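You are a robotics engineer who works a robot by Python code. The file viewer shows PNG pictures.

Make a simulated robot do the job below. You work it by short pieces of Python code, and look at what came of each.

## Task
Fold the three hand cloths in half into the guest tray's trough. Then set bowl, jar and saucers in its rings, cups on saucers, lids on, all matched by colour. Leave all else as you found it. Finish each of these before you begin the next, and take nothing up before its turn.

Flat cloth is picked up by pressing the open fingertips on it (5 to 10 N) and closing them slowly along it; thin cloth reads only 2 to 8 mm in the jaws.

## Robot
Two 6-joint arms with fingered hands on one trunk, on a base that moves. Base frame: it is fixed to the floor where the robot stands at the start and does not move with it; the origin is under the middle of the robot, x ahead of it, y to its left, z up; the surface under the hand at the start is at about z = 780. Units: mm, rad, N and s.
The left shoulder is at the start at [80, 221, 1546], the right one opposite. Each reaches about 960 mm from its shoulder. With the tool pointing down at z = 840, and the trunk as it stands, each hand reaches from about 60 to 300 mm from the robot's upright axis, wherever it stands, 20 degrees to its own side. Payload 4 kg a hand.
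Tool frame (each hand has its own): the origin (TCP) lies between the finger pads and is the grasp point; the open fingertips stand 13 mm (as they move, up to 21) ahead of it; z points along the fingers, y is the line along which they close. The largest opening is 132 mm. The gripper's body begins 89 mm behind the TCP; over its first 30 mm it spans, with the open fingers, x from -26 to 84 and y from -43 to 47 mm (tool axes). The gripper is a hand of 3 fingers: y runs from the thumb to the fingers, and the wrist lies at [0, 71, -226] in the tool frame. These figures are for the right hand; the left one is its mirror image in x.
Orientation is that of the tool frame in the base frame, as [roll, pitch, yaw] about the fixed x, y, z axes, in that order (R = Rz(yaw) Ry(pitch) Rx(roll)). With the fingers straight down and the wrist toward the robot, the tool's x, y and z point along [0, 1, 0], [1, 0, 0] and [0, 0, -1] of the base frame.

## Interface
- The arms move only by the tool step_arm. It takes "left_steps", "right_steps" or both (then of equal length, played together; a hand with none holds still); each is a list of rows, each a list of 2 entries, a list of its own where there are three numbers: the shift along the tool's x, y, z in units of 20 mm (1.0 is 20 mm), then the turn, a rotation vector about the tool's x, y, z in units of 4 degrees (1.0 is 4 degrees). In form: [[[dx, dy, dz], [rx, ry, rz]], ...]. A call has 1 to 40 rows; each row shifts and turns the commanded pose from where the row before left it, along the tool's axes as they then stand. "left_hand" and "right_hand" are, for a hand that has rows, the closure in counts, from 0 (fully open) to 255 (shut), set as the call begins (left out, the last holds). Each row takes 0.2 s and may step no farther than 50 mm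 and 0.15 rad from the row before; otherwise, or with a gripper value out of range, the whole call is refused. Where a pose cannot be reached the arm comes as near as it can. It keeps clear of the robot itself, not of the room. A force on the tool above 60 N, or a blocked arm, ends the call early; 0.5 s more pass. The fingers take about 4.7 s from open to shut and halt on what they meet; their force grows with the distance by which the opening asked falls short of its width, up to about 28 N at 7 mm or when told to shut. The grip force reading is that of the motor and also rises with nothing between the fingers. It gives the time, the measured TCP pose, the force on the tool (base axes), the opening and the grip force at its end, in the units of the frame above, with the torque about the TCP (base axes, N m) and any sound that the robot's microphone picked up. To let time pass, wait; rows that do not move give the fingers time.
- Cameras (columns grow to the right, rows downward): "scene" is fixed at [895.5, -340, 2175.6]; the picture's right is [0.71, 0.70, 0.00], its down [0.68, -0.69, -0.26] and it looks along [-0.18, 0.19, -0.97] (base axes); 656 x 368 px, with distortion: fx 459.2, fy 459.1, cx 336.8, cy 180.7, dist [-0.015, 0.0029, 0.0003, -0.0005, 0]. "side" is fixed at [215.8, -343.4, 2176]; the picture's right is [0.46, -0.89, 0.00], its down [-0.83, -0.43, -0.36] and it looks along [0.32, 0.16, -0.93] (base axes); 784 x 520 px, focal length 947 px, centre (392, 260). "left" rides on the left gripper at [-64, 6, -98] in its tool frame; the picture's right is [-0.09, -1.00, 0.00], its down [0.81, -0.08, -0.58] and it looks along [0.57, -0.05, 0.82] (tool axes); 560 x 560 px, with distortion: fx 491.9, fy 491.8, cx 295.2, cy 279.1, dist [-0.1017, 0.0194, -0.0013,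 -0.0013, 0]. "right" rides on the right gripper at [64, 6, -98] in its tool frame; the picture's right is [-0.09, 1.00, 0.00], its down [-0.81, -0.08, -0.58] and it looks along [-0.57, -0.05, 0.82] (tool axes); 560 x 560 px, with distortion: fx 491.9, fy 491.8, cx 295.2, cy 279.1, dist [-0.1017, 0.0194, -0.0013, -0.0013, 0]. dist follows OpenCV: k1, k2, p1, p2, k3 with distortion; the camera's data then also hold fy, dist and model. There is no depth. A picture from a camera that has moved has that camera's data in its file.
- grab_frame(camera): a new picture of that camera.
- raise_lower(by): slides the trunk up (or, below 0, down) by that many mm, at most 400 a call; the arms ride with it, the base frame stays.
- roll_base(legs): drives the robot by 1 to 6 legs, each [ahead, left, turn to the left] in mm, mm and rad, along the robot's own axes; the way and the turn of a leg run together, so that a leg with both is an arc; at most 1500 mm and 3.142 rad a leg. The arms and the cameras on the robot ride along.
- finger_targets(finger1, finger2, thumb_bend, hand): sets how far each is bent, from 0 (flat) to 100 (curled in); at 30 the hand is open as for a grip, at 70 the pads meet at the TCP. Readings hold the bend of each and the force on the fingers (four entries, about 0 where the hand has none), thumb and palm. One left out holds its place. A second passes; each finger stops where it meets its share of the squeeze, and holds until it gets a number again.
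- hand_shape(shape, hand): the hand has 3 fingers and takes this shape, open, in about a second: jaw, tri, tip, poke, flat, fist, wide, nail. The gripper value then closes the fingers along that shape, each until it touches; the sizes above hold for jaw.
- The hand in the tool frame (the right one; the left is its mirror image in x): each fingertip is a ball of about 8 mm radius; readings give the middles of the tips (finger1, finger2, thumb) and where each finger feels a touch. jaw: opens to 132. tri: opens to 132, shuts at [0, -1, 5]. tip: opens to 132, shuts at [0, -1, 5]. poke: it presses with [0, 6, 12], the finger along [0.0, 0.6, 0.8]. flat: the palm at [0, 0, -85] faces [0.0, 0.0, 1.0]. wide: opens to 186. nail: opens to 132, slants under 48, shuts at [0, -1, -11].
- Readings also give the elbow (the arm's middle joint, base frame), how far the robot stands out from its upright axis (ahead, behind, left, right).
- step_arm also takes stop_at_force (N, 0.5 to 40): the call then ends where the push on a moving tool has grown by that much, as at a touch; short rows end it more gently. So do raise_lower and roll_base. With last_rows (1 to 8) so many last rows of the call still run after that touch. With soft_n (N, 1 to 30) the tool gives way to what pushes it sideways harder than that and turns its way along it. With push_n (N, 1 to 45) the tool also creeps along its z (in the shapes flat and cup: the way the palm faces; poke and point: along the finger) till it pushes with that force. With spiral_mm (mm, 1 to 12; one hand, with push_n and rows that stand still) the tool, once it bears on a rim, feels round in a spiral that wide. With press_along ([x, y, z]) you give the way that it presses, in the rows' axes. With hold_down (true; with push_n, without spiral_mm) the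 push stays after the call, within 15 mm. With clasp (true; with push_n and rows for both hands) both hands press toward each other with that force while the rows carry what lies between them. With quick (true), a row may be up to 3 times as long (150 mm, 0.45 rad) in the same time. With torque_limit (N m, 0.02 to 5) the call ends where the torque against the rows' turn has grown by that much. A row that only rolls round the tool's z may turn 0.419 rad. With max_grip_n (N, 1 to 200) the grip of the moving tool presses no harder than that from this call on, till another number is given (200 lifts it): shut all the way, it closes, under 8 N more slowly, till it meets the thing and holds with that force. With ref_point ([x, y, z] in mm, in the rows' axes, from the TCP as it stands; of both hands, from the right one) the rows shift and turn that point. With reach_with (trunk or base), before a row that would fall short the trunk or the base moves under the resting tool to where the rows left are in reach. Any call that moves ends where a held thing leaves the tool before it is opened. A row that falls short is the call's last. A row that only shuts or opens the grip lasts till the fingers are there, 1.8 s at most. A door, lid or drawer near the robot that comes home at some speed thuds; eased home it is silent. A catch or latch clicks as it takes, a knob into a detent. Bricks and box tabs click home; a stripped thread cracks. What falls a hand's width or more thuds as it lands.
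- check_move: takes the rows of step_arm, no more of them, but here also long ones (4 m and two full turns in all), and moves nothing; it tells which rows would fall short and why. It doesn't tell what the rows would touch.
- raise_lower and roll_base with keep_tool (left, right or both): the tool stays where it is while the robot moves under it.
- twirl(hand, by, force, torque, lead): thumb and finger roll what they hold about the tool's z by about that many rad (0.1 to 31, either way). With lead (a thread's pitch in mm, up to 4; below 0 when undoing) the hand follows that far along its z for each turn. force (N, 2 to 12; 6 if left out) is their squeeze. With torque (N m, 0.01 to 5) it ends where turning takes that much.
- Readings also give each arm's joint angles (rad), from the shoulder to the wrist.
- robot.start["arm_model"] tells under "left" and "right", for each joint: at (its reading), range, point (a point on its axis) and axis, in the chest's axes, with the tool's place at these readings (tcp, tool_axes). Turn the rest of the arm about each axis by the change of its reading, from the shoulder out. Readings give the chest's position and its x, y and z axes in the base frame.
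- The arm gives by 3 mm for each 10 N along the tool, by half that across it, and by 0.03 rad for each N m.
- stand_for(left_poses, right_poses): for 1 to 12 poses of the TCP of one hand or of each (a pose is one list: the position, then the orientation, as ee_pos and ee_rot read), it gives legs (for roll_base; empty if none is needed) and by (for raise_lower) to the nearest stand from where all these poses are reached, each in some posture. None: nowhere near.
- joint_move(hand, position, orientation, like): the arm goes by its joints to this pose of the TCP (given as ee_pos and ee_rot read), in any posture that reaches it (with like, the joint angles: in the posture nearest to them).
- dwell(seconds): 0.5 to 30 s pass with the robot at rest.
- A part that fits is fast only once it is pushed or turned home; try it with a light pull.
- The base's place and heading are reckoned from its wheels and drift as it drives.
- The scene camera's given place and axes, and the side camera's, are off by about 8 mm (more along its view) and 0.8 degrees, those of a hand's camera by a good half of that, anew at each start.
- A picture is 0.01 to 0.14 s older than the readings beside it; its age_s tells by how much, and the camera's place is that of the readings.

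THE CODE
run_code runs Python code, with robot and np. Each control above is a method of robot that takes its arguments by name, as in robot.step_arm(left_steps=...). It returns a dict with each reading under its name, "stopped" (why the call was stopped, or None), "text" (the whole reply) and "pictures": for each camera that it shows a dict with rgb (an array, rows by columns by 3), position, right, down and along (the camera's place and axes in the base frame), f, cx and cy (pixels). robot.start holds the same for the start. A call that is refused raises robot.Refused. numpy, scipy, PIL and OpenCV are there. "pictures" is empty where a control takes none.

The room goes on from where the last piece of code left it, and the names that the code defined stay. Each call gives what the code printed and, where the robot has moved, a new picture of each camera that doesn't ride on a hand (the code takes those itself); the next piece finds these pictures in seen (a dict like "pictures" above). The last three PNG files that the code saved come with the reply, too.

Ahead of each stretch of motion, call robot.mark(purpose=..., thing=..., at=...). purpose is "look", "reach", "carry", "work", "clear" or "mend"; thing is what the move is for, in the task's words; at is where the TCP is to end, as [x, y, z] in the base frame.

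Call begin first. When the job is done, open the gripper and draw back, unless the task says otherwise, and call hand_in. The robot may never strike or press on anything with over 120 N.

Request:
begin()

```text
The code runs in /workdir/runs/start0.
time_s: 0.0
left_ee_pos: [642.9, 225.8, 979.4]
left_ee_rot: [3.142, 0.002, 1.569]
left_wrist_force: [0.0, 0.0, 0.0]
left_moment: [0.0, 0.0, 0.0]
left_finger_gap: 131.9
left_gripper_force: 0.0
left_shape: jaw
left_bend: [30.0, 30.0, 30.0]
left_finger forces: [0.1, 0.1, 0.0, 0.0, 0.0, 0.1]
left_fingertips: [[-11.6, 74.4, 5.3], [11.7, 73.8, 5.0], [0.9, -76.2, 4.2]]
left_joint angles: [0.009, 0.848, 0.0, 0.482, -0.005, -2.025, -0.012]
left_elbow: [386.0, 224.0, 1326.0]
right_ee_pos: [555.0, -355.0, 905.4]
right_ee_rot: [-3.14, -0.002, 1.571]
right_wrist_force: [0.0, 0.0, 0.0]
right_moment: [0.0, 0.0, 0.0]
right_finger_gap: 131.9
right_gripper_force: 0.2
right_shape: jaw
right_bend: [30.0, 30.0, 30.0]
right_finger forces: [0.1, 0.1, 0.1, 0.1, 0.0, 0.0]
right_fingertips: [[11.9, 74.4, 5.2], [-12.3, 73.3, 4.7], [-0.4, -75.7, 4.2]]
right_joint angles: [0.243, 0.572, 0.0, 0.761, -0.171, -2.009, -0.26]
right_elbow: [308.0, -277.0, 1251.0]
trunk travel left (down, up): [-798.0, 42.0]
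robot x, y, heading: [-0.6, 0.5, 0.003]
stands out: [770.0, 290.0, 290.0, 400.0]
chest position: [5.6, -0.5, 1545.7]
chest axes: [[1.0, 0.0, -0.0036], [0.0, 1.0, 0.0003], [0.0036, -0.0003, 1.0]]
at 0 s; pictures: scene, side
```

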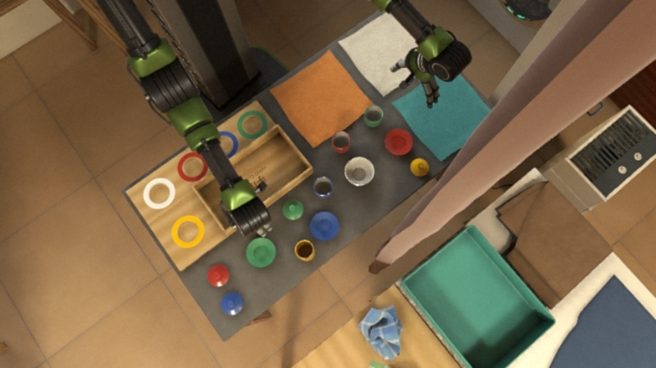

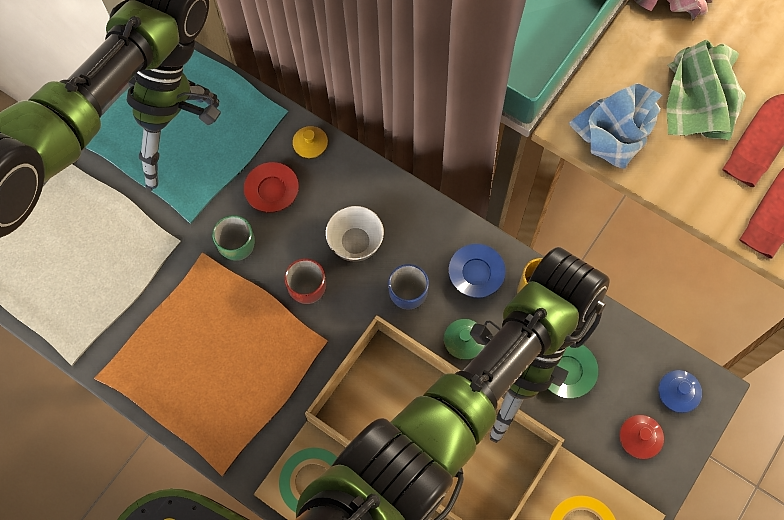

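```python
import numpy as np, cv2, json
from PIL import Image
print(robot.start.keys())
print(robot.start['arm_model'])
for k,v in robot.start['pictures'].items():
    print(k,{a:(b if a!='rgb' else b.shape) for a,b in v.items()})
def save(img,name,scale=1,crop=None):
    a=img
    if crop: a=a[crop[1]:crop[3],crop[0]:crop[2]]
    if scale!=1: a=cv2.resize(np.ascontiguousarray(a),None,fx=scale,fy=scale,interpolation=cv2.INTER_CUBIC)
    Image.fromarray(a).save(name)
P0=dict(robot.start['pictures'])
save(P0['scene']['rgb'],'scene0.png',3,(100,0,520,368))
for c in ['left','right']:
    r=robot.grab_frame(camera=c)
    print(r.keys())
    P0[c]=r['pictures'][c]
    print({a:(b if a!='rgb' else b.shape) for a,b in P0[c].items()})
    save(P0[c]['rgb'],c+'0.png',2)
```

```text
dict_keys(['stopped', 'text', 'time_s', 'left_ee_pos', 'left_ee_rot', 'left_wrist_force', 'left_moment', 'left_finger_gap', 'left_gripper_force', 'left_shape', 'left_bend', 'left_finger forces', 'left_fingertips', 'left_joint angles', 'left_elbow', 'right_ee_pos', 'right_ee_rot', 'right_wrist_force', 'right_moment', 'right_finger_gap', 'right_gripper_force', 'right_shape', 'right_bend', 'right_finger forces', 'right_fingertips', 'right_joint angles', 'right_elbow', 'trunk travel left (down, up)', 'robot x, y, heading', 'stands out', 'chest position', 'chest axes', 'pictures', 'arm_model'])
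{'left': {'at': [0.0089, 0.84771, 0.0, 0.48189, -0.00611, -2.02423, -0.01204], 'range': [[-1.8675, 1.8675], [-1.15192, 2.16421], [0.0, 0.0], [0.03491, 2.56563], [-2.86234, 2.86234], [-2.00713, 2.00713], [-3.00197, 3.00197]], 'point': [[74.1, 221.4, 103.9], [74.4, 221.4, 0.3], [159.1, 222.1, -73.8], [381.5, 224.0, -218.2], [478.9, 224.9, -280.9], [704.9, 226.9, -335.6], [660.3, 226.8, -389.6]], 'axis': [[-0.0036, 0.0003, 1.0], [0.0089, -1.0, 0.0004], [0.0, 0.0, 0.0], [0.0089, -1.0, 0.0004], [-0.9719, -0.0086, 0.2353], [0.0075, -1.0, -0.0055], [0.6373, 0.0006, 0.7707]], 'slides': [False, False, False, False, False, False, False], 'tcp': [635.9, 226.5, -561.7], 'tool_axes': [[0.0018, 1.0, -0.0022], [1.0, -0.0017, 0.0072], [0.0072, -0.0022, -1.0]]}, 'right': {'at': [0.24243, 0.57194, 0.0, 0.76079, -0.17017, -2.00835, -0.26058], 'range': [[-1.8675, 1.8675], [-1.15192, 2.16421], [0.0, 0.0], [0.03491, 2.56563], [-2.86234, 2.86234], [-2.00713, 2.00713], [-3.00197, 3.00197]], 'point': [[74.1, -220.3, 104.1], [74.4, -220.3, 0.5], [133.9, -234.9, -93.9], [303.5, -276.8, -293.4], [398.3, -300.2, -355.8], [617.9, -354.5, -409.9], [573.2, -354.5, -463.7]], 'axis': [[0.0036, -0.0003, -1.0], [-0.2401, -0.9707, -0.0005], [0.0, 0.0, 0.0], [-0.2401, -0.9707, -0.0005], [0.9442, -0.2334, -0.2324], [-0.1984, -0.9663, 0.1642], [-0.6383, 0.0003, -0.7698]], 'slides': [False, False, False, False, False, False, False], 'tcp': [548.5, -354.4, -635.9], 'tool_axes': [[0.0001, 1.0, 0.0002], [1.0, -0.0001, 0.0059], [0.0059, 0.0002, -1.0]]}}
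scene {'position': array([ 895.5, -340. , 2175.6]), 'right': array([0.7124, 0.7017, 0.    ]), 'down': array([ 0.6774, -0.6877, -0.2613]), 'along': array([-0.1834,  0.1862, -0.9653]), 'f': 459.2, 'cx': 336.8, 'cy': 180.7, 'fy': 459.1, 'dist': array([-0.015 ,  0.0029,  0.0003, -0.0005,  0.    ]), 'model': 'radial', 'age_s': 0.037, 'rgb': (368, 656, 3)}
right {'position': array([ 561.4, -290.6, 1003.8]), 'right': array([ 0.9957, -0.0931, -0.0015]), 'down': array([-0.0754, -0.8159,  0.5732]), 'along': array([-0.0546, -0.5707, -0.8194]), 'f': 491.9, 'cx': 295.2, 'cy': 279.1, 'fy': 491.8, 'dist': array([-0.1017,  0.0194, -0.0013, -0.0013,  0.    ]), 'model': 'radial', 'age_s': 0.017, 'rgb': (560, 560, 3)}
left {'position': array([ 648.1,  161.3, 1076.8]), 'right': array([-9.96e-01, -9.04e-02, -1.00e-04]), 'down': array([-0.074 ,  0.8147,  0.5752]), 'along': array([-0.0519,  0.5728, -0.818 ]), 'f': 491.9, 'cx': 295.2, 'cy': 279.1, 'fy': 491.8, 'dist': array([-0.1017,  0.0194, -0.0013, -0.0013,  0.    ]), 'model': 'radial', 'age_s': 0.017, 'rgb': (560, 560, 3)}
side {'position': array([ 215.8, -343.4, 2176. ]), 'right': array([ 0.4552, -0.8904,  0.    ]), 'down': array([-0.8319, -0.4253, -0.3563]), 'along': array([ 0.3173,  0.1622, -0.9344]), 'f': 946.8, 'cx': 392.0, 'cy': 260.0, 'age_s': 0.036, 'rgb': (520, 784, 3)}
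dict_keys(['stopped', 'text', 'taken', 'pictures'])
{'position': array([ 648.1,  161.3, 1076.8]), 'right': array([-9.96e-01, -9.04e-02, -1.00e-04]), 'down': array([-0.074 ,  0.8147,  0.5752]), 'along': array([-0.0519,  0.5728, -0.818 ]), 'f': 491.9, 'cx': 295.2, 'cy': 279.1, 'fy': 491.8, 'dist': array([-0.1017,  0.0194, -0.0013, -0.0013,  0.    ]), 'model': 'radial', 'age_s': 0.017, 'rgb': (560, 560, 3)}
dict_keys(['stopped', 'text', 'taken', 'pictures'])
{'position': array([ 561.4, -290.6, 1003.8]), 'right': array([ 0.9957, -0.0931, -0.0015]), 'down': array([-0.0754, -0.8159,  0.5732]), 'along': array([-0.0546, -0.5707, -0.8194]), 'f': 491.9, 'cx': 295.2, 'cy': 279.1, 'fy': 491.8, 'dist': array([-0.1017,  0.0194, -0.0013, -0.0013,  0.    ]), 'model': 'radial', 'age_s': 0.017, 'rgb': (560, 560, 3)}
at 0 s; pictures: scene0.png, left0.png, right0.png
```

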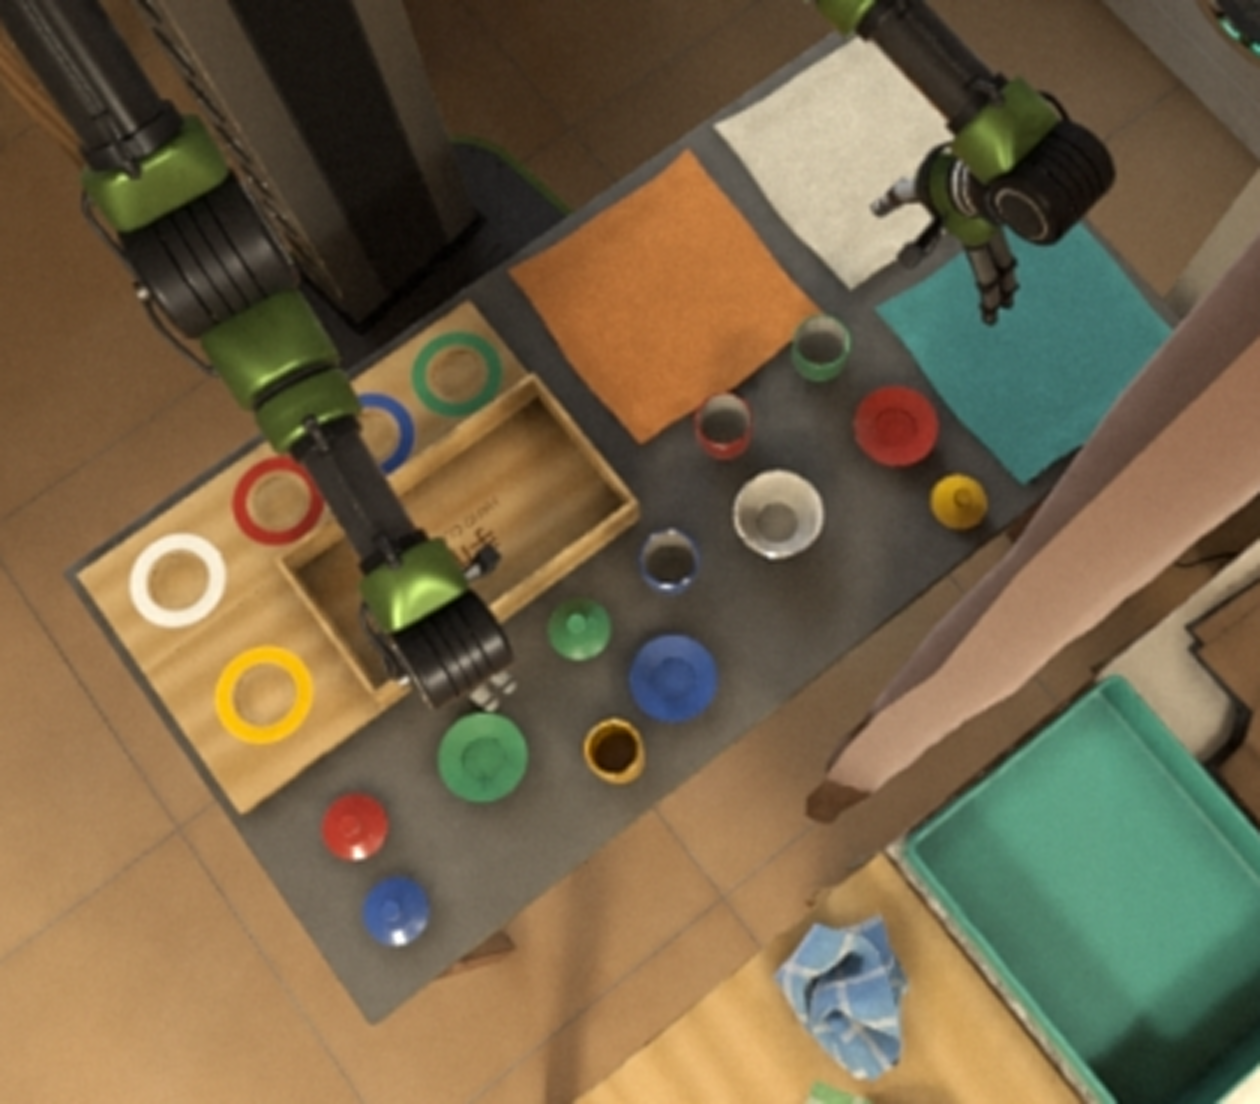

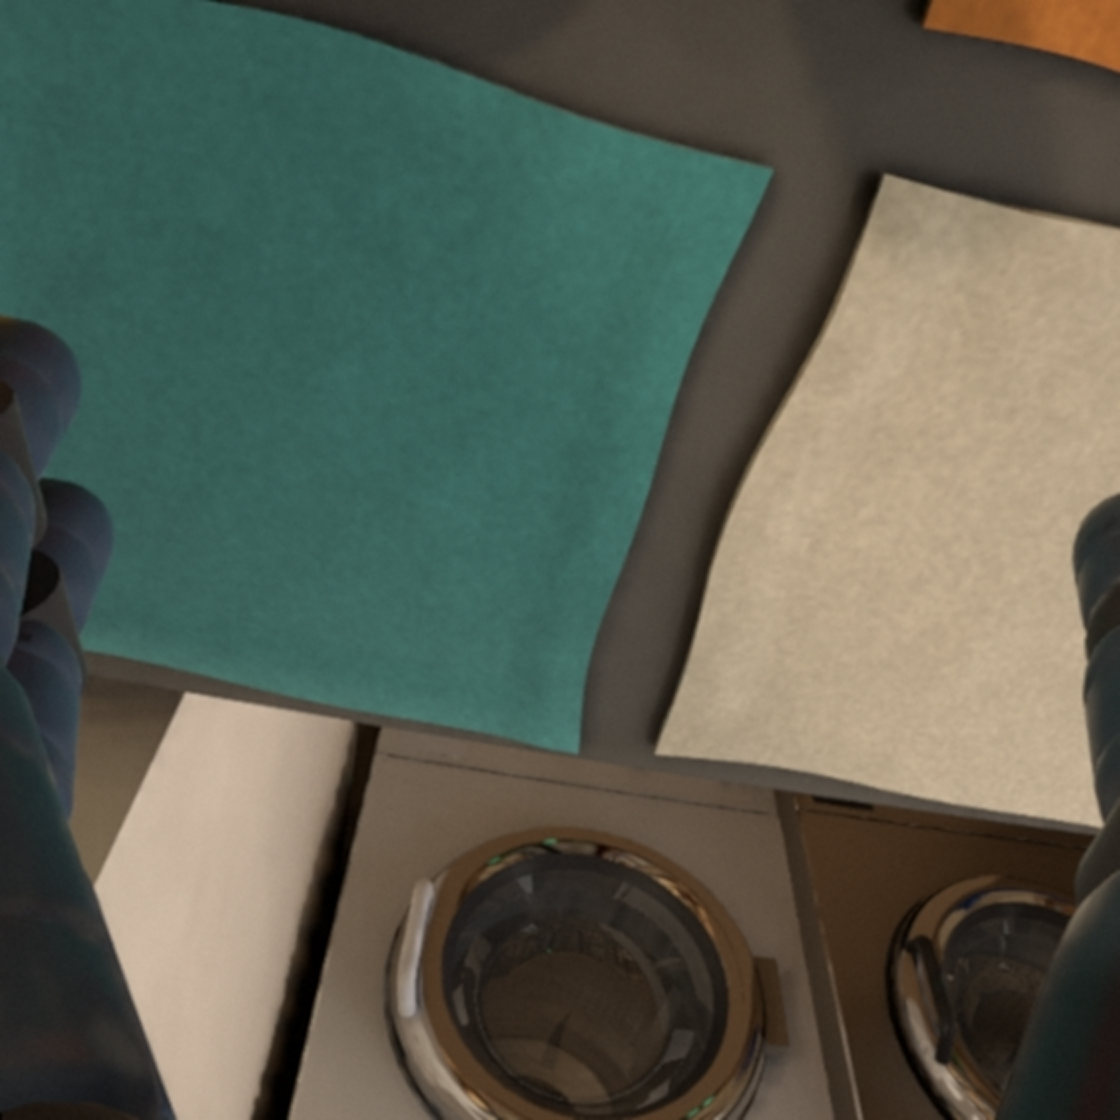

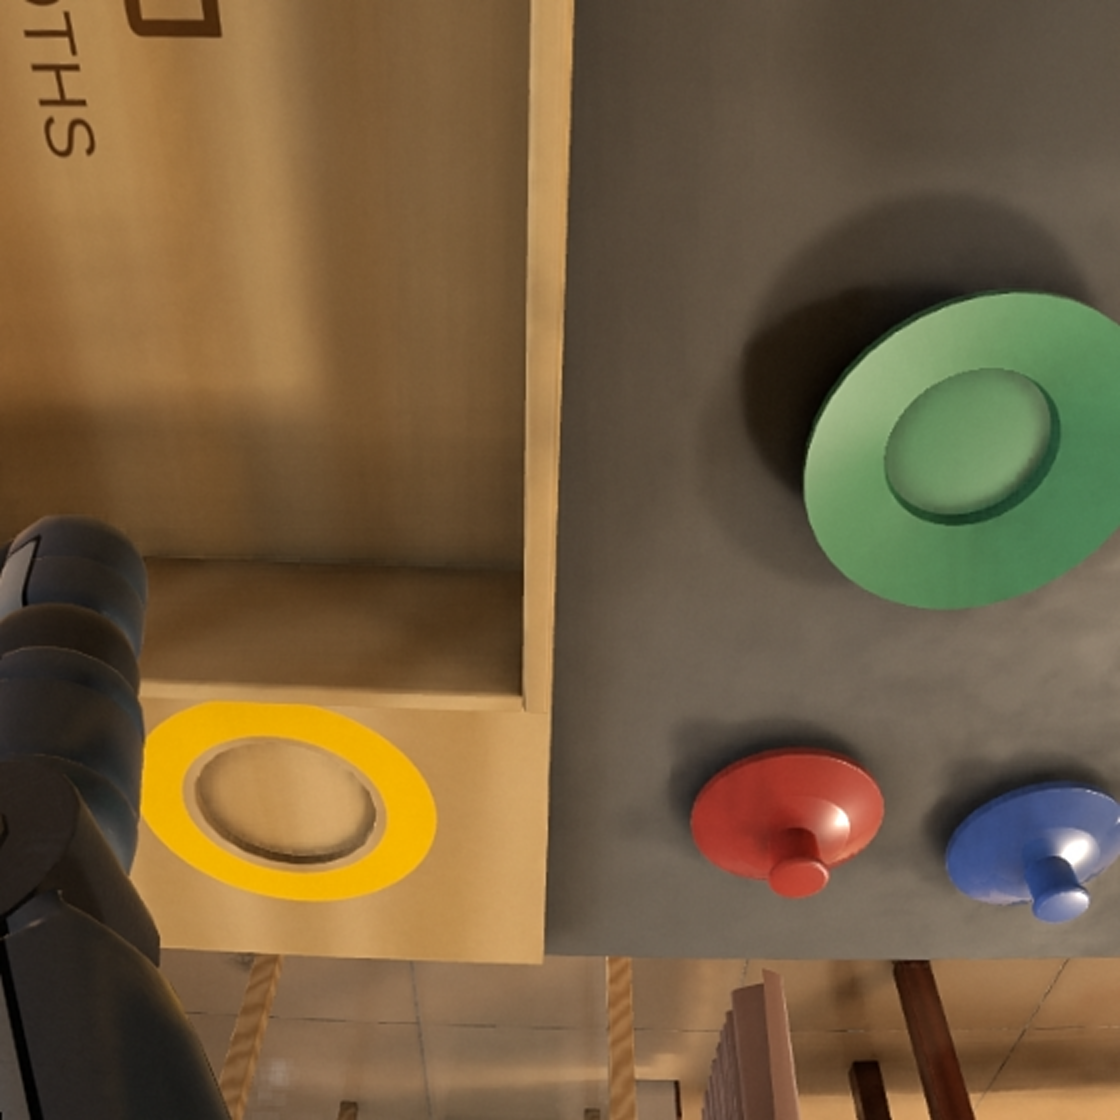

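```python
from scipy.spatial.transform import Rotation as Rot
def camK(c):
    return np.array([[c['f'],0,c['cx']],[0,c.get('fy',c['f']),c['cy']],[0,0,1.]]), np.array(c.get('dist',np.zeros(5)),float)
def camR(c):
    R=np.array([c['right'],c['down'],c['along']],float)
    u,s,vt=np.linalg.svd(R); return u@vt
def proj(c,P):
    P=np.atleast_2d(np.array(P,float)); K,d=camK(c)
    X=(P-c['position'])@camR(c).T
    x=X[:,0]/X[:,2]; y=X[:,1]/X[:,2]; r2=x*x+y*y
    k=1+d[0]*r2+d[1]*r2*r2+d[4]*r2**3
    xd=x*k+2*d[2]*x*y+d[3]*(r2+2*x*x); yd=y*k+d[2]*(r2+2*y*y)+2*d[3]*x*y
    out=np.stack([K[0,0]*xd+K[0,2],K[1,1]*yd+K[1,2]],1)
    out[(X[:,2]<=0)|(r2>2.0)]=-1000
    return out
def ray(c,uv):
    K,d=camK(c); uv=np.atleast_2d(np.array(uv,float))
    n=cv2.undistortPointsIter(uv.reshape(-1,1,2),K,d,None,None,(cv2.TERM_CRITERIA_COUNT|cv2.TERM_CRITERIA_EPS,50,1e-9)).reshape(-1,2)
    D=np.c_[n,np.ones(len(n))]@camR(c)
    return D/np.linalg.norm(D,axis=1,keepdims=True)
def bp(c,uv,z):
    D=ray(c,uv); t=(z-c['position'][2])/D[:,2]
    return c['position']+D*t[:,None]
def tri(obs):
    A=np.zeros((3,3));b=np.zeros(3)
    for c,uv in obs:
        d=ray(c,uv)[0]; M=np.eye(3)-np.outer(d,d); A+=M; b+=M@c['position']
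    p=np.linalg.solve(A,b)
    return p,[np.round(proj(c,p)[0]-uv,1) for c,uv in obs]
def top(c,z,xr=(250,950),yr=(-750,550),s=1.0,grid=50):
    # picture: up = +x, left=+y
    xs=np.arange(xr[1],xr[0],-1/s); ys=np.arange(yr[1],yr[0],-1/s)
    X,Y=np.meshgrid(xs,ys,indexing='ij')
    uv=proj(c,np.c_[X.ravel(),Y.ravel(),np.full(X.size,z)]).astype(np.float32)
    im=cv2.remap(c['rgb'],uv[:,0].reshape(X.shape),uv[:,1].reshape(X.shape),cv2.INTER_CUBIC)
    if grid:
        ov=im.copy()
        for x in range(int(np.ceil(xr[0]/grid)*grid),xr[1],grid):
            r=int(round((xr[1]-x)*s)); cv2.line(ov,(0,r),(im.shape[1],r),(255,255,255),1)
        for y in range(int(np.ceil(yr[0]/grid)*grid),yr[1],grid):
            r=int(round((yr[1]-y)*s)); cv2.line(ov,(r,0),(r,im.shape[0]),(255,255,255),1)
        im=cv2.addWeighted(im,0.75,ov,0.25,0)
        for x in range(int(np.ceil(xr[0]/grid)*grid),xr[1],grid):
            r=int(round((xr[1]-x)*s)); cv2.putText(im,str(x),(0,r),cv2.FONT_HERSHEY_SIMPLEX,0.4,(255,255,0),1)
        for y in range(int(np.ceil(yr[0]/grid)*grid),yr[1],grid):
            r=int(round((yr[1]-y)*s)); cv2.putText(im,str(y),(r-12,12),cv2.FONT_HERSHEY_SIMPLEX,0.4,(255,255,0),1)
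    return im
save(top(P0['scene'],780),'t_scene.png')
save(top(P0['side'],780),'t_side.png')
save(P0['side']['rgb'],'side0.png',2)
```

```text
at 0 s; pictures: t_scene.png, t_side.png, side0.png
```

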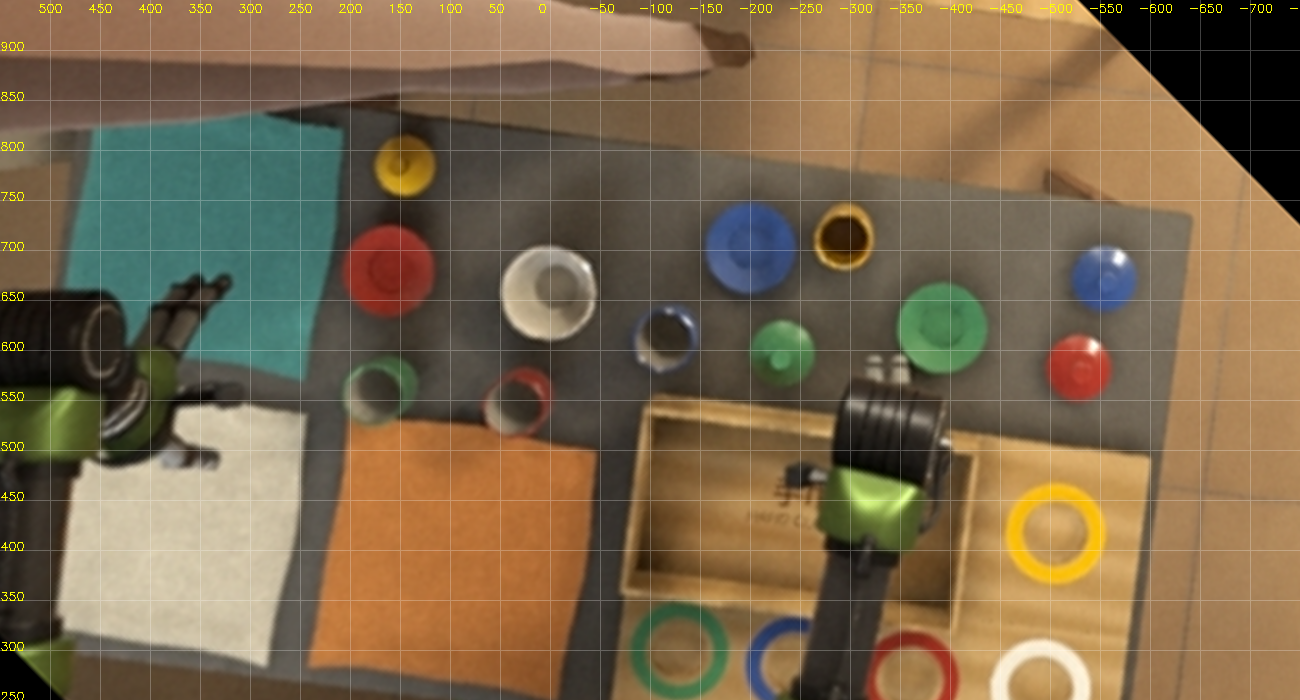

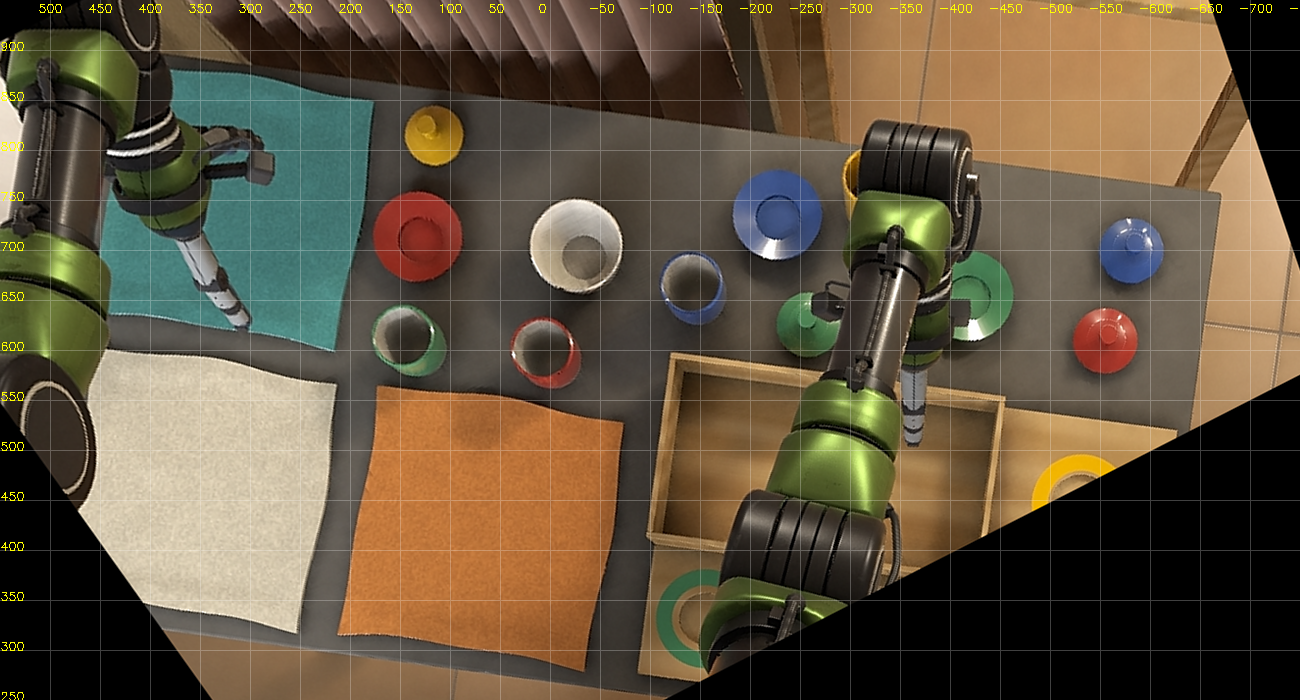

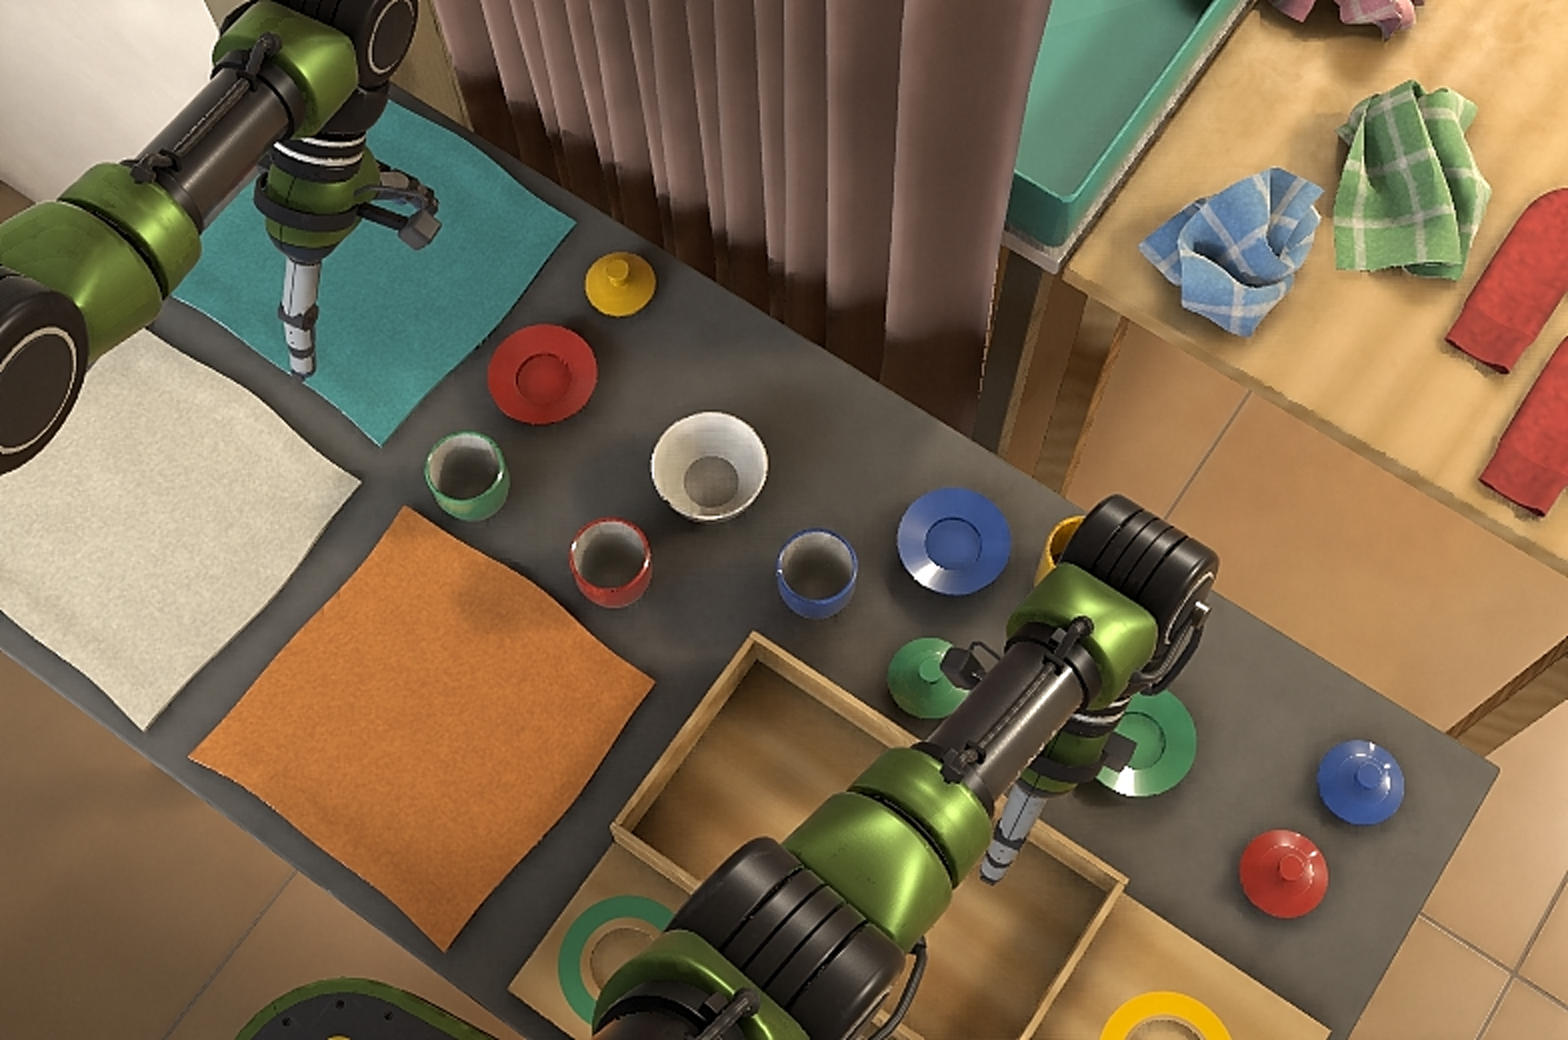

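```python
from scipy.optimize import least_squares
AM=robot.start['arm_model']
def _rod(a,t):
    K=np.array([[0,-a[2],a[1]],[a[2],0,-a[0]],[-a[1],a[0],0]]); return np.eye(3)+np.sin(t)*K+(1-np.cos(t))*K@K
MD={}
for h in AM:
    m=AM[h]; ax=np.array(m['axis'],float); n=np.linalg.norm(ax,axis=1); n[n==0]=1
    Rt=np.array(m['tool_axes'],float).T; u,s,vt=np.linalg.svd(Rt)
    MD[h]=dict(at=np.array(m['at']),rng=np.array(m['range']),pt=np.array(m['point'],float),ax=ax/n[:,None],tcp=np.array(m['tcp'],float),R=u@vt)
JI=[0,1,3,4,5,6]
def fk(h,q,full=False):
    m=MD[h]; R=np.eye(3); t=np.zeros(3); pts=[];axs=[]
    for i in JI:
        pts.append(R@m['pt'][i]+t); axs.append(R@m['ax'][i])
        Ri=_rod(m['ax'][i],q[i]-m['at'][i]); ti=m['pt'][i]-Ri@m['pt'][i]
        t=R@ti+t; R=R@Ri
    p=R@m['tcp']+t; Rr=R@m['R']
    return (p,Rr,np.array(pts),np.array(axs)) if full else (p,Rr)
def ik(h,p,R,q0,it=60,lim=True):
    q=np.array(q0,float); m=MD[h]
    for k in range(it):
        pp,RR,pts,axs=fk(h,q,True)
        e=np.r_[(p-pp)/300,Rot.from_matrix(R@RR.T).as_rotvec()]
        if np.abs(e).max()<1e-4: break
        J=np.vstack([np.cross(axs,pp-pts).T/300,axs.T])
        dq=np.linalg.solve(J.T@J+1e-4*np.eye(6),J.T@e)
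        dq*=min(1,0.4/np.abs(dq).max())
        q[JI]+=dq
        if lim: q=np.clip(q,m['rng'][:,0],m['rng'][:,1])
    pp,RR=fk(h,q)
    return q,np.linalg.norm(p-pp),np.linalg.norm(Rot.from_matrix(R@RR.T).as_rotvec())
def Rz(a): return _rod(np.array([0,0,1.]),a)
def Ry(a): return _rod(np.array([0,1.,0]),a)
def Rx(a): return _rod(np.array([1.,0,0]),a)
RD=np.array([[0,1,0],[1,0,0],[0,0,-1.]]).T
def Rtool(yaw=0,tilt=0,roll=0):
    # yaw about base z (deg), tilt>0: fingers point forward (along yawed x)
    return Rz(np.radians(yaw))@Ry(-np.radians(tilt))@Rx(np.radians(roll))@RD
def margin(h,q):
    r=MD[h]['rng'][JI]; return np.minimum(q[JI]-r[:,0],r[:,1]-q[JI])
for h in ['left','right']:
    print(h,fk(h,np.array(robot.start[h+'_joint angles']))[0]+robot.start['chest position'])
# reach maps for left hand at y=+100
for yaw,q0 in [(0,[0,0.8,0,0.5,0,-2,0]),(180,[0,0.8,0,0.5,0,-0.6,2.9]),(180,[0,0.8,0,0.5,0,-0.6,-2.9])]:
  for tilt in [0,20]:
    print('yaw',yaw,'tilt',tilt,q0[-1])
    for dz in [-850,-800,-750,-700,-650,-600,-550,-500,-450,-400]:
        s=''
        for x in range(250,900,25):
            q,e,er=ik('left',np.array([x,100,dz]),Ry(-np.radians(tilt))@Rtool(yaw),q0,it=25)
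            s+='#' if e<1 and er<0.01 else '.'
        print(dz,s)
```

```text
left [641.52842842 225.79793438 984.24387551]
right [ 553.94463445 -355.40199041  909.94030272]
yaw 0 tilt 0 0
-850 ####......................
-800 #######...................
-750 ##########................
-700 #......#####..............
-650 ............##............
-600 ..............#...........
-550 ..........................
-500 ..........................
-450 ..........................
-400 ..........................
yaw 0 tilt 20 0
-850 ########..................
-800 ###########...............
-750 ##############............
-700 ###############...........
-650 #################.........
-600 ####.......#######........
-550 ................###.......
-500 ..................##......
-450 ....................#.....
-400 .....................#....
yaw 180 tilt 0 2.9
-850 ..........................
-800 ..........................
-750 ..........................
-700 ..........................
-650 ..........................
-600 ..........................
-550 ..........................
-500 ..........................
-450 ..........................
-400 ..........................
yaw 180 tilt 20 2.9
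-850 ..........................
-800 ..........................
-750 ..........................
-700 ..........................
-650 ..........................
-600 ..........................
-550 ..........................
-500 ..........................
-450 ..........................
-400 ..........................
yaw 180 tilt 0 -2.9
-850 ##########................
-800 #############.............
-750 ################..........
-700 #################.........
-650 ###################.......
-600 #####################.....
-550 ######################....
-500 #######################...
-450 .######################...
-400 ...#####################..
yaw 180 tilt 20 -2.9
-850 ##########................
-800 ##############............
-750 #################.........
-700 ###################.......
-650 #####################.....
-600 ######################....
-550 ########################..
-500 #########################.
-450 ##########################
-400 ....######################
at 0 s; pictures: none, as the robot has not moved
```

```python
save(P0['scene']['rgb'],'scene0.png',2.4)
a=top(P0['scene'],0,(-900,1200),(-1500,1500),0.45,200)
b=top(P0['side'],0,(-900,1200),(-1500,1500),0.45,200)
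save(a,'fl_scene.png'); save(b,'fl_side.png')
```

```text
at 0 s; pictures: scene0.png, fl_scene.png, fl_side.png
```

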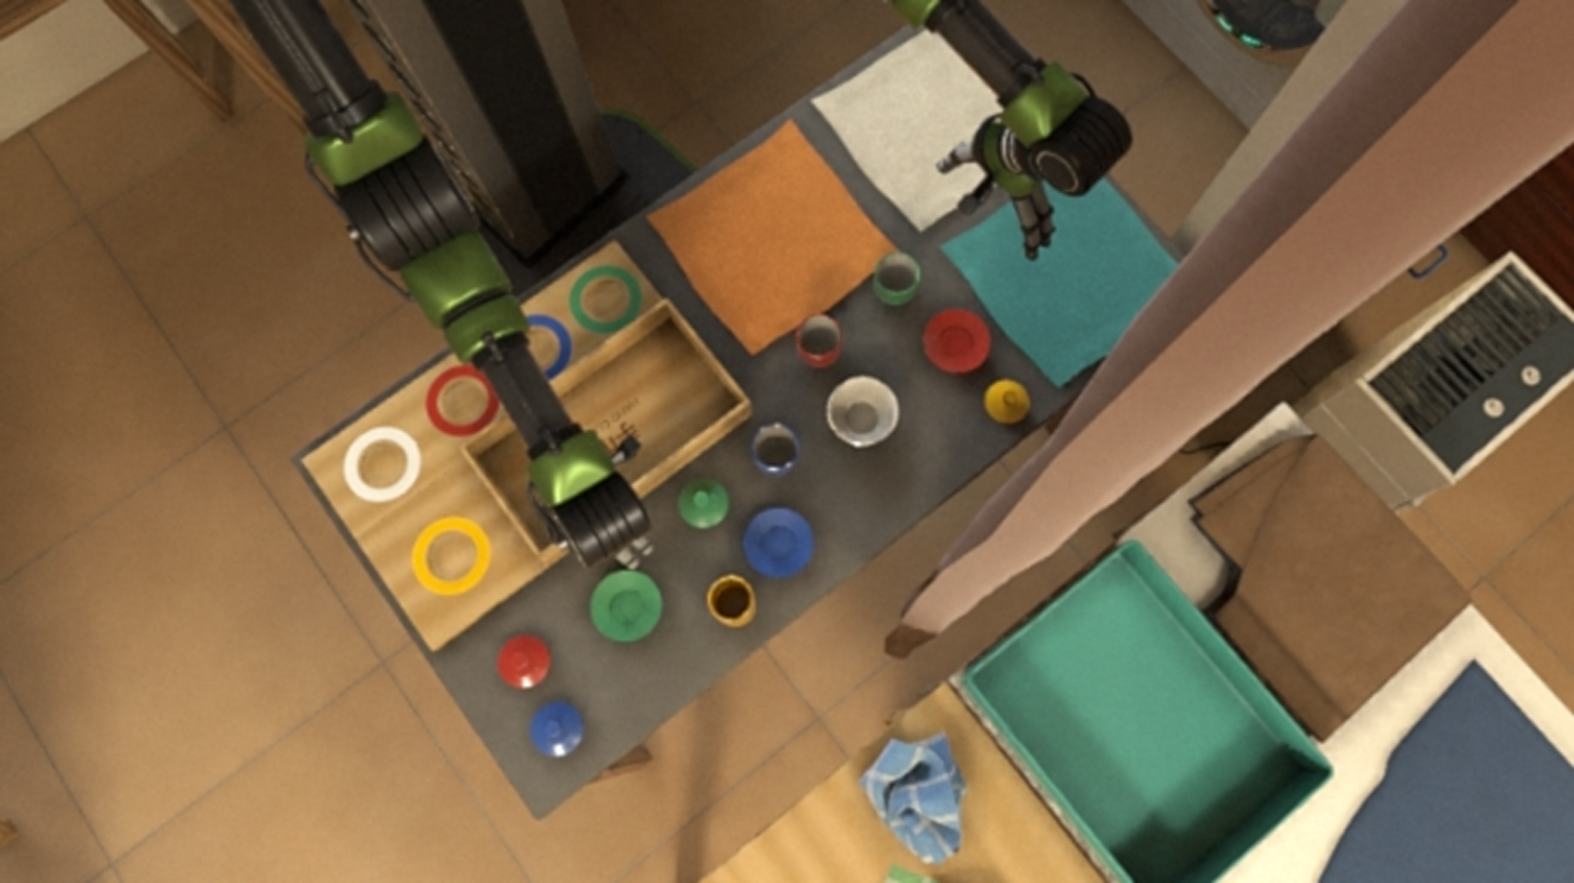

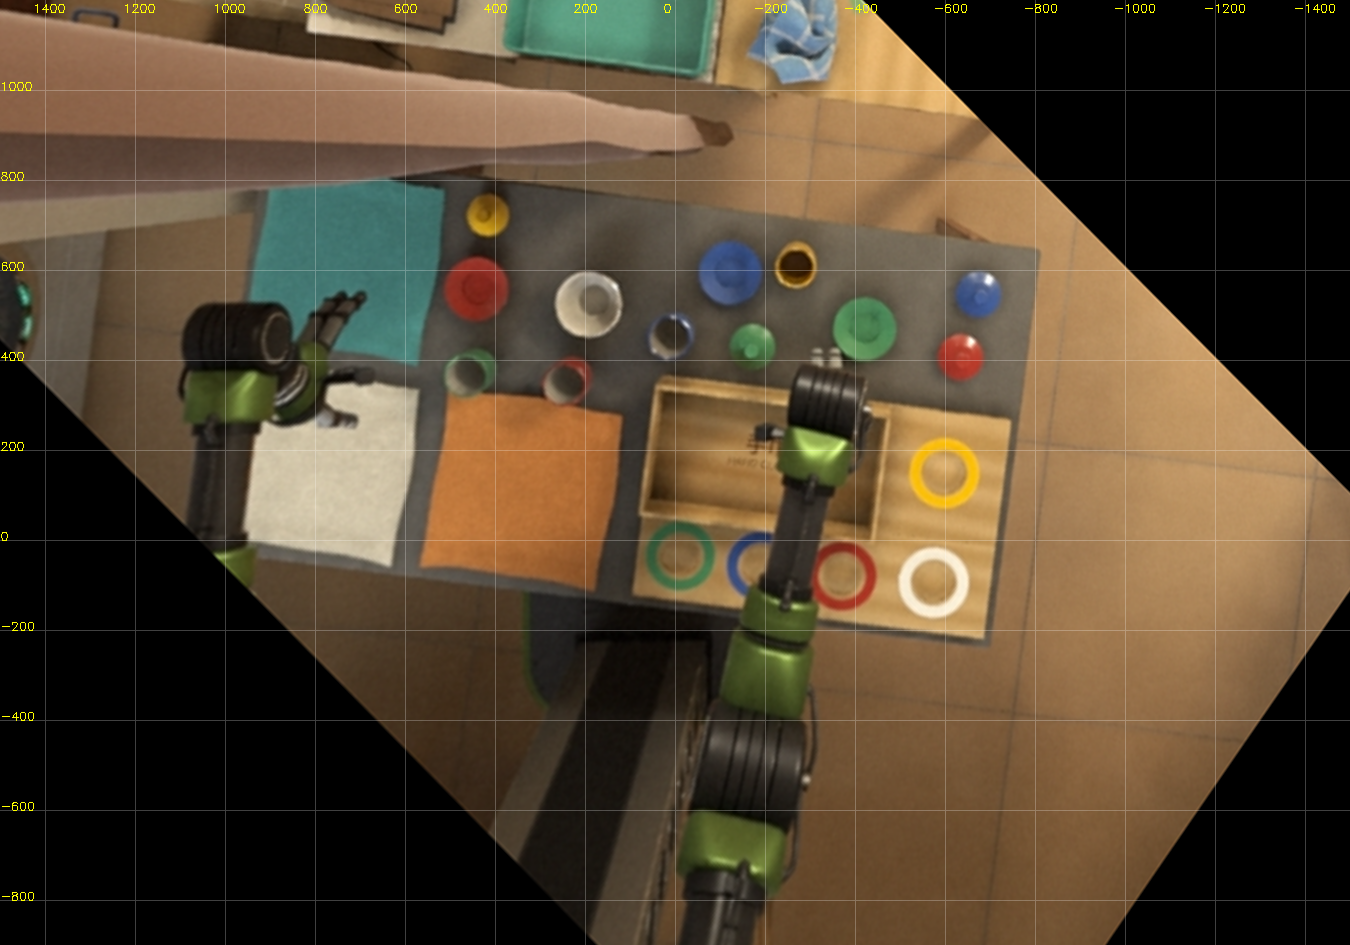

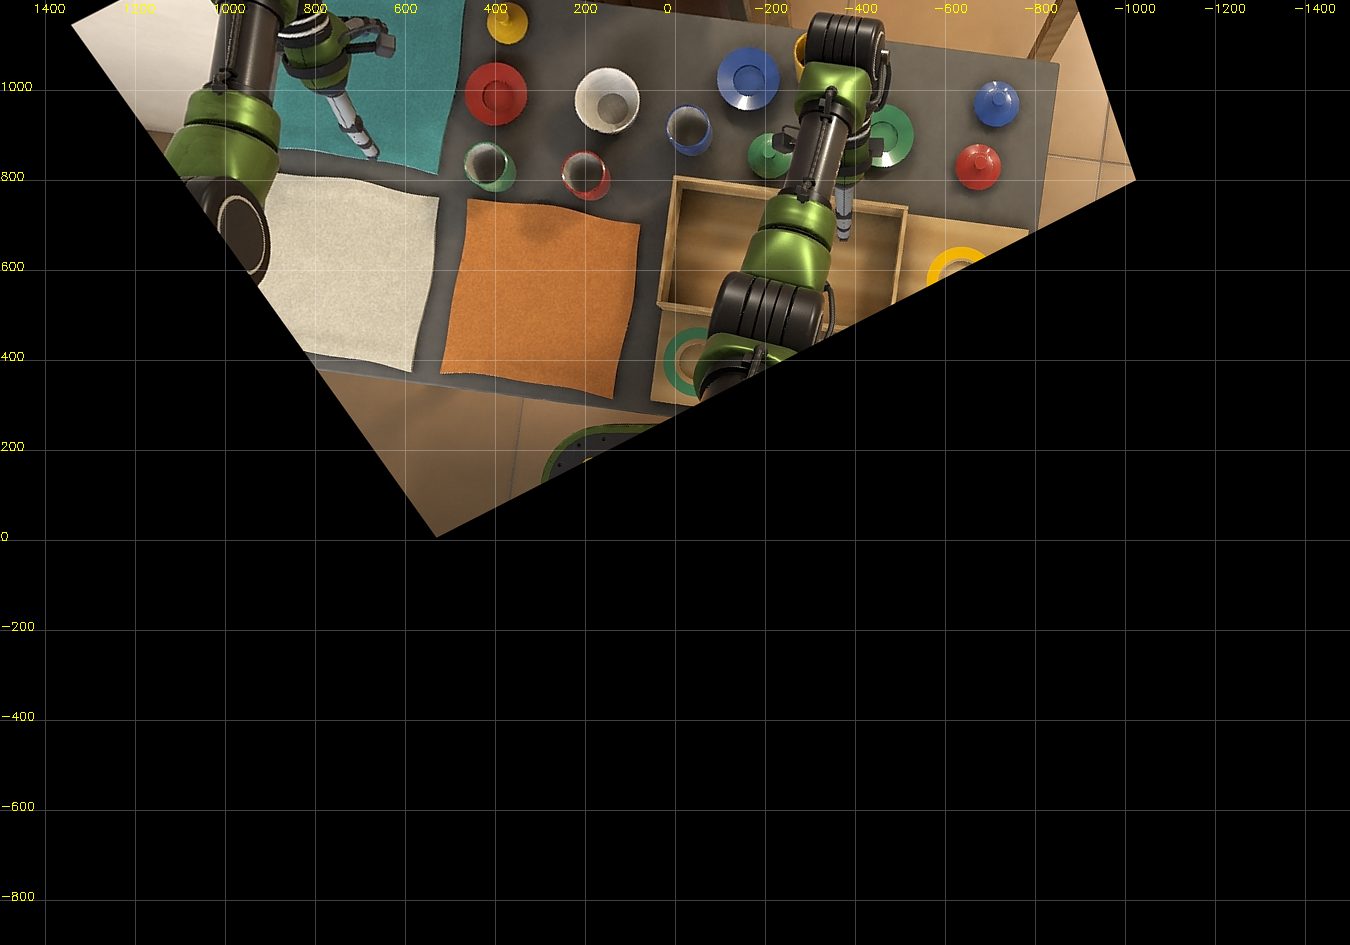

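```python
def grab(c,n=1):
    fs=[robot.grab_frame(camera=c)['pictures'][c] for i in range(n)]
    d=dict(fs[-1]); d['rgb']=np.clip(np.mean([f['rgb'].astype(float) for f in fs],0)+0.5,0,255).astype(np.uint8); d['name']=c
    return d
V={}
for c in ['scene','side','left','right']:
    V[c+'0']=grab(c,4 if c in('scene','side') else 2)
def zoom(c,pts,name,r=14,s=8,cols=6):
    tiles=[]
    for k,(u,v) in pts.items():
        M=np.array([[s,0,r*s-u*s],[0,s,r*s-v*s]],float)
        t=cv2.warpAffine(c['rgb'],M,(2*r*s,2*r*s),flags=cv2.INTER_CUBIC)
        cv2.drawMarker(t,(r*s,r*s),(255,0,255),cv2.MARKER_CROSS,9,1)
        cv2.putText(t,'%s %.1f %.1f'%(k,u,v),(2,12),cv2.FONT_HERSHEY_SIMPLEX,0.42,(0,255,255),1)
        cv2.rectangle(t,(0,0),(2*r*s-1,2*r*s-1),(0,0,0),1)
        tiles.append(t)
    while len(tiles)%cols: tiles.append(np.zeros_like(tiles[0]))
    Image.fromarray(np.vstack([np.hstack(tiles[i:i+cols]) for i in range(0,len(tiles),cols)])).save(name)
def hp(d,s,o=(0,0)): return {k:((u+0.5)/s-0.5+o[0],(v+0.5)/s-0.5+o[1]) for k,(u,v) in d.items()}
F={}
F['side0']=hp(dict(tNR=(381,446),tFR=(575,221),wFR=(361,483),wNR=(146,731),oFL=(405,506),oFR=(655,682),oNR=(445,951),oNL=(188,758),trFL=(752,631),trNL=(610,826),trFR=(1128,882),tyNL=(508,989),tyFR=(1331,1031),tabFR=(1500,770),kR=(1291,868),kB=(1368,777),kY=(618,270),kG=(932,668)),2)
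F['scene0']=hp(dict(tNR=(875,309),tFR=(1026,484),wFR=(849,289),wNR=(714,126),oNR=(510,271),oNL=(692,150),oFR=(641,443),trFL=(638,504),trNL=(534,374),trNR=(277,560),tyNL=(470,302),tyFR=(243,813),tyNR=(77,574),tabFR=(373,1024),tabNR=(66,573),kR=(349,826),kB=(391,912),kY=(964,498),kG=(577,622)),3,(100,0))
F['left0']=hp(dict(tNR=(773,170),wFR=(884,173),oFL=(923,28),tNL=(579,753),wFL=(654,754)),2)
F['right0']=hp(dict(trFR=(552,714),tyFR=(543,964),kR=(798,877),kB=(1060,903)),2)
zoom(V['side0'],F['side0'],'z1.png'); zoom(V['scene0'],F['scene0'],'z2.png',r=10,s=11)
zoom(V['right0'],F['right0'],'z3.png',r=25,s=6,cols=4)
```

```text
at 0 s; pictures: z1.png, z2.png, z3.png
```

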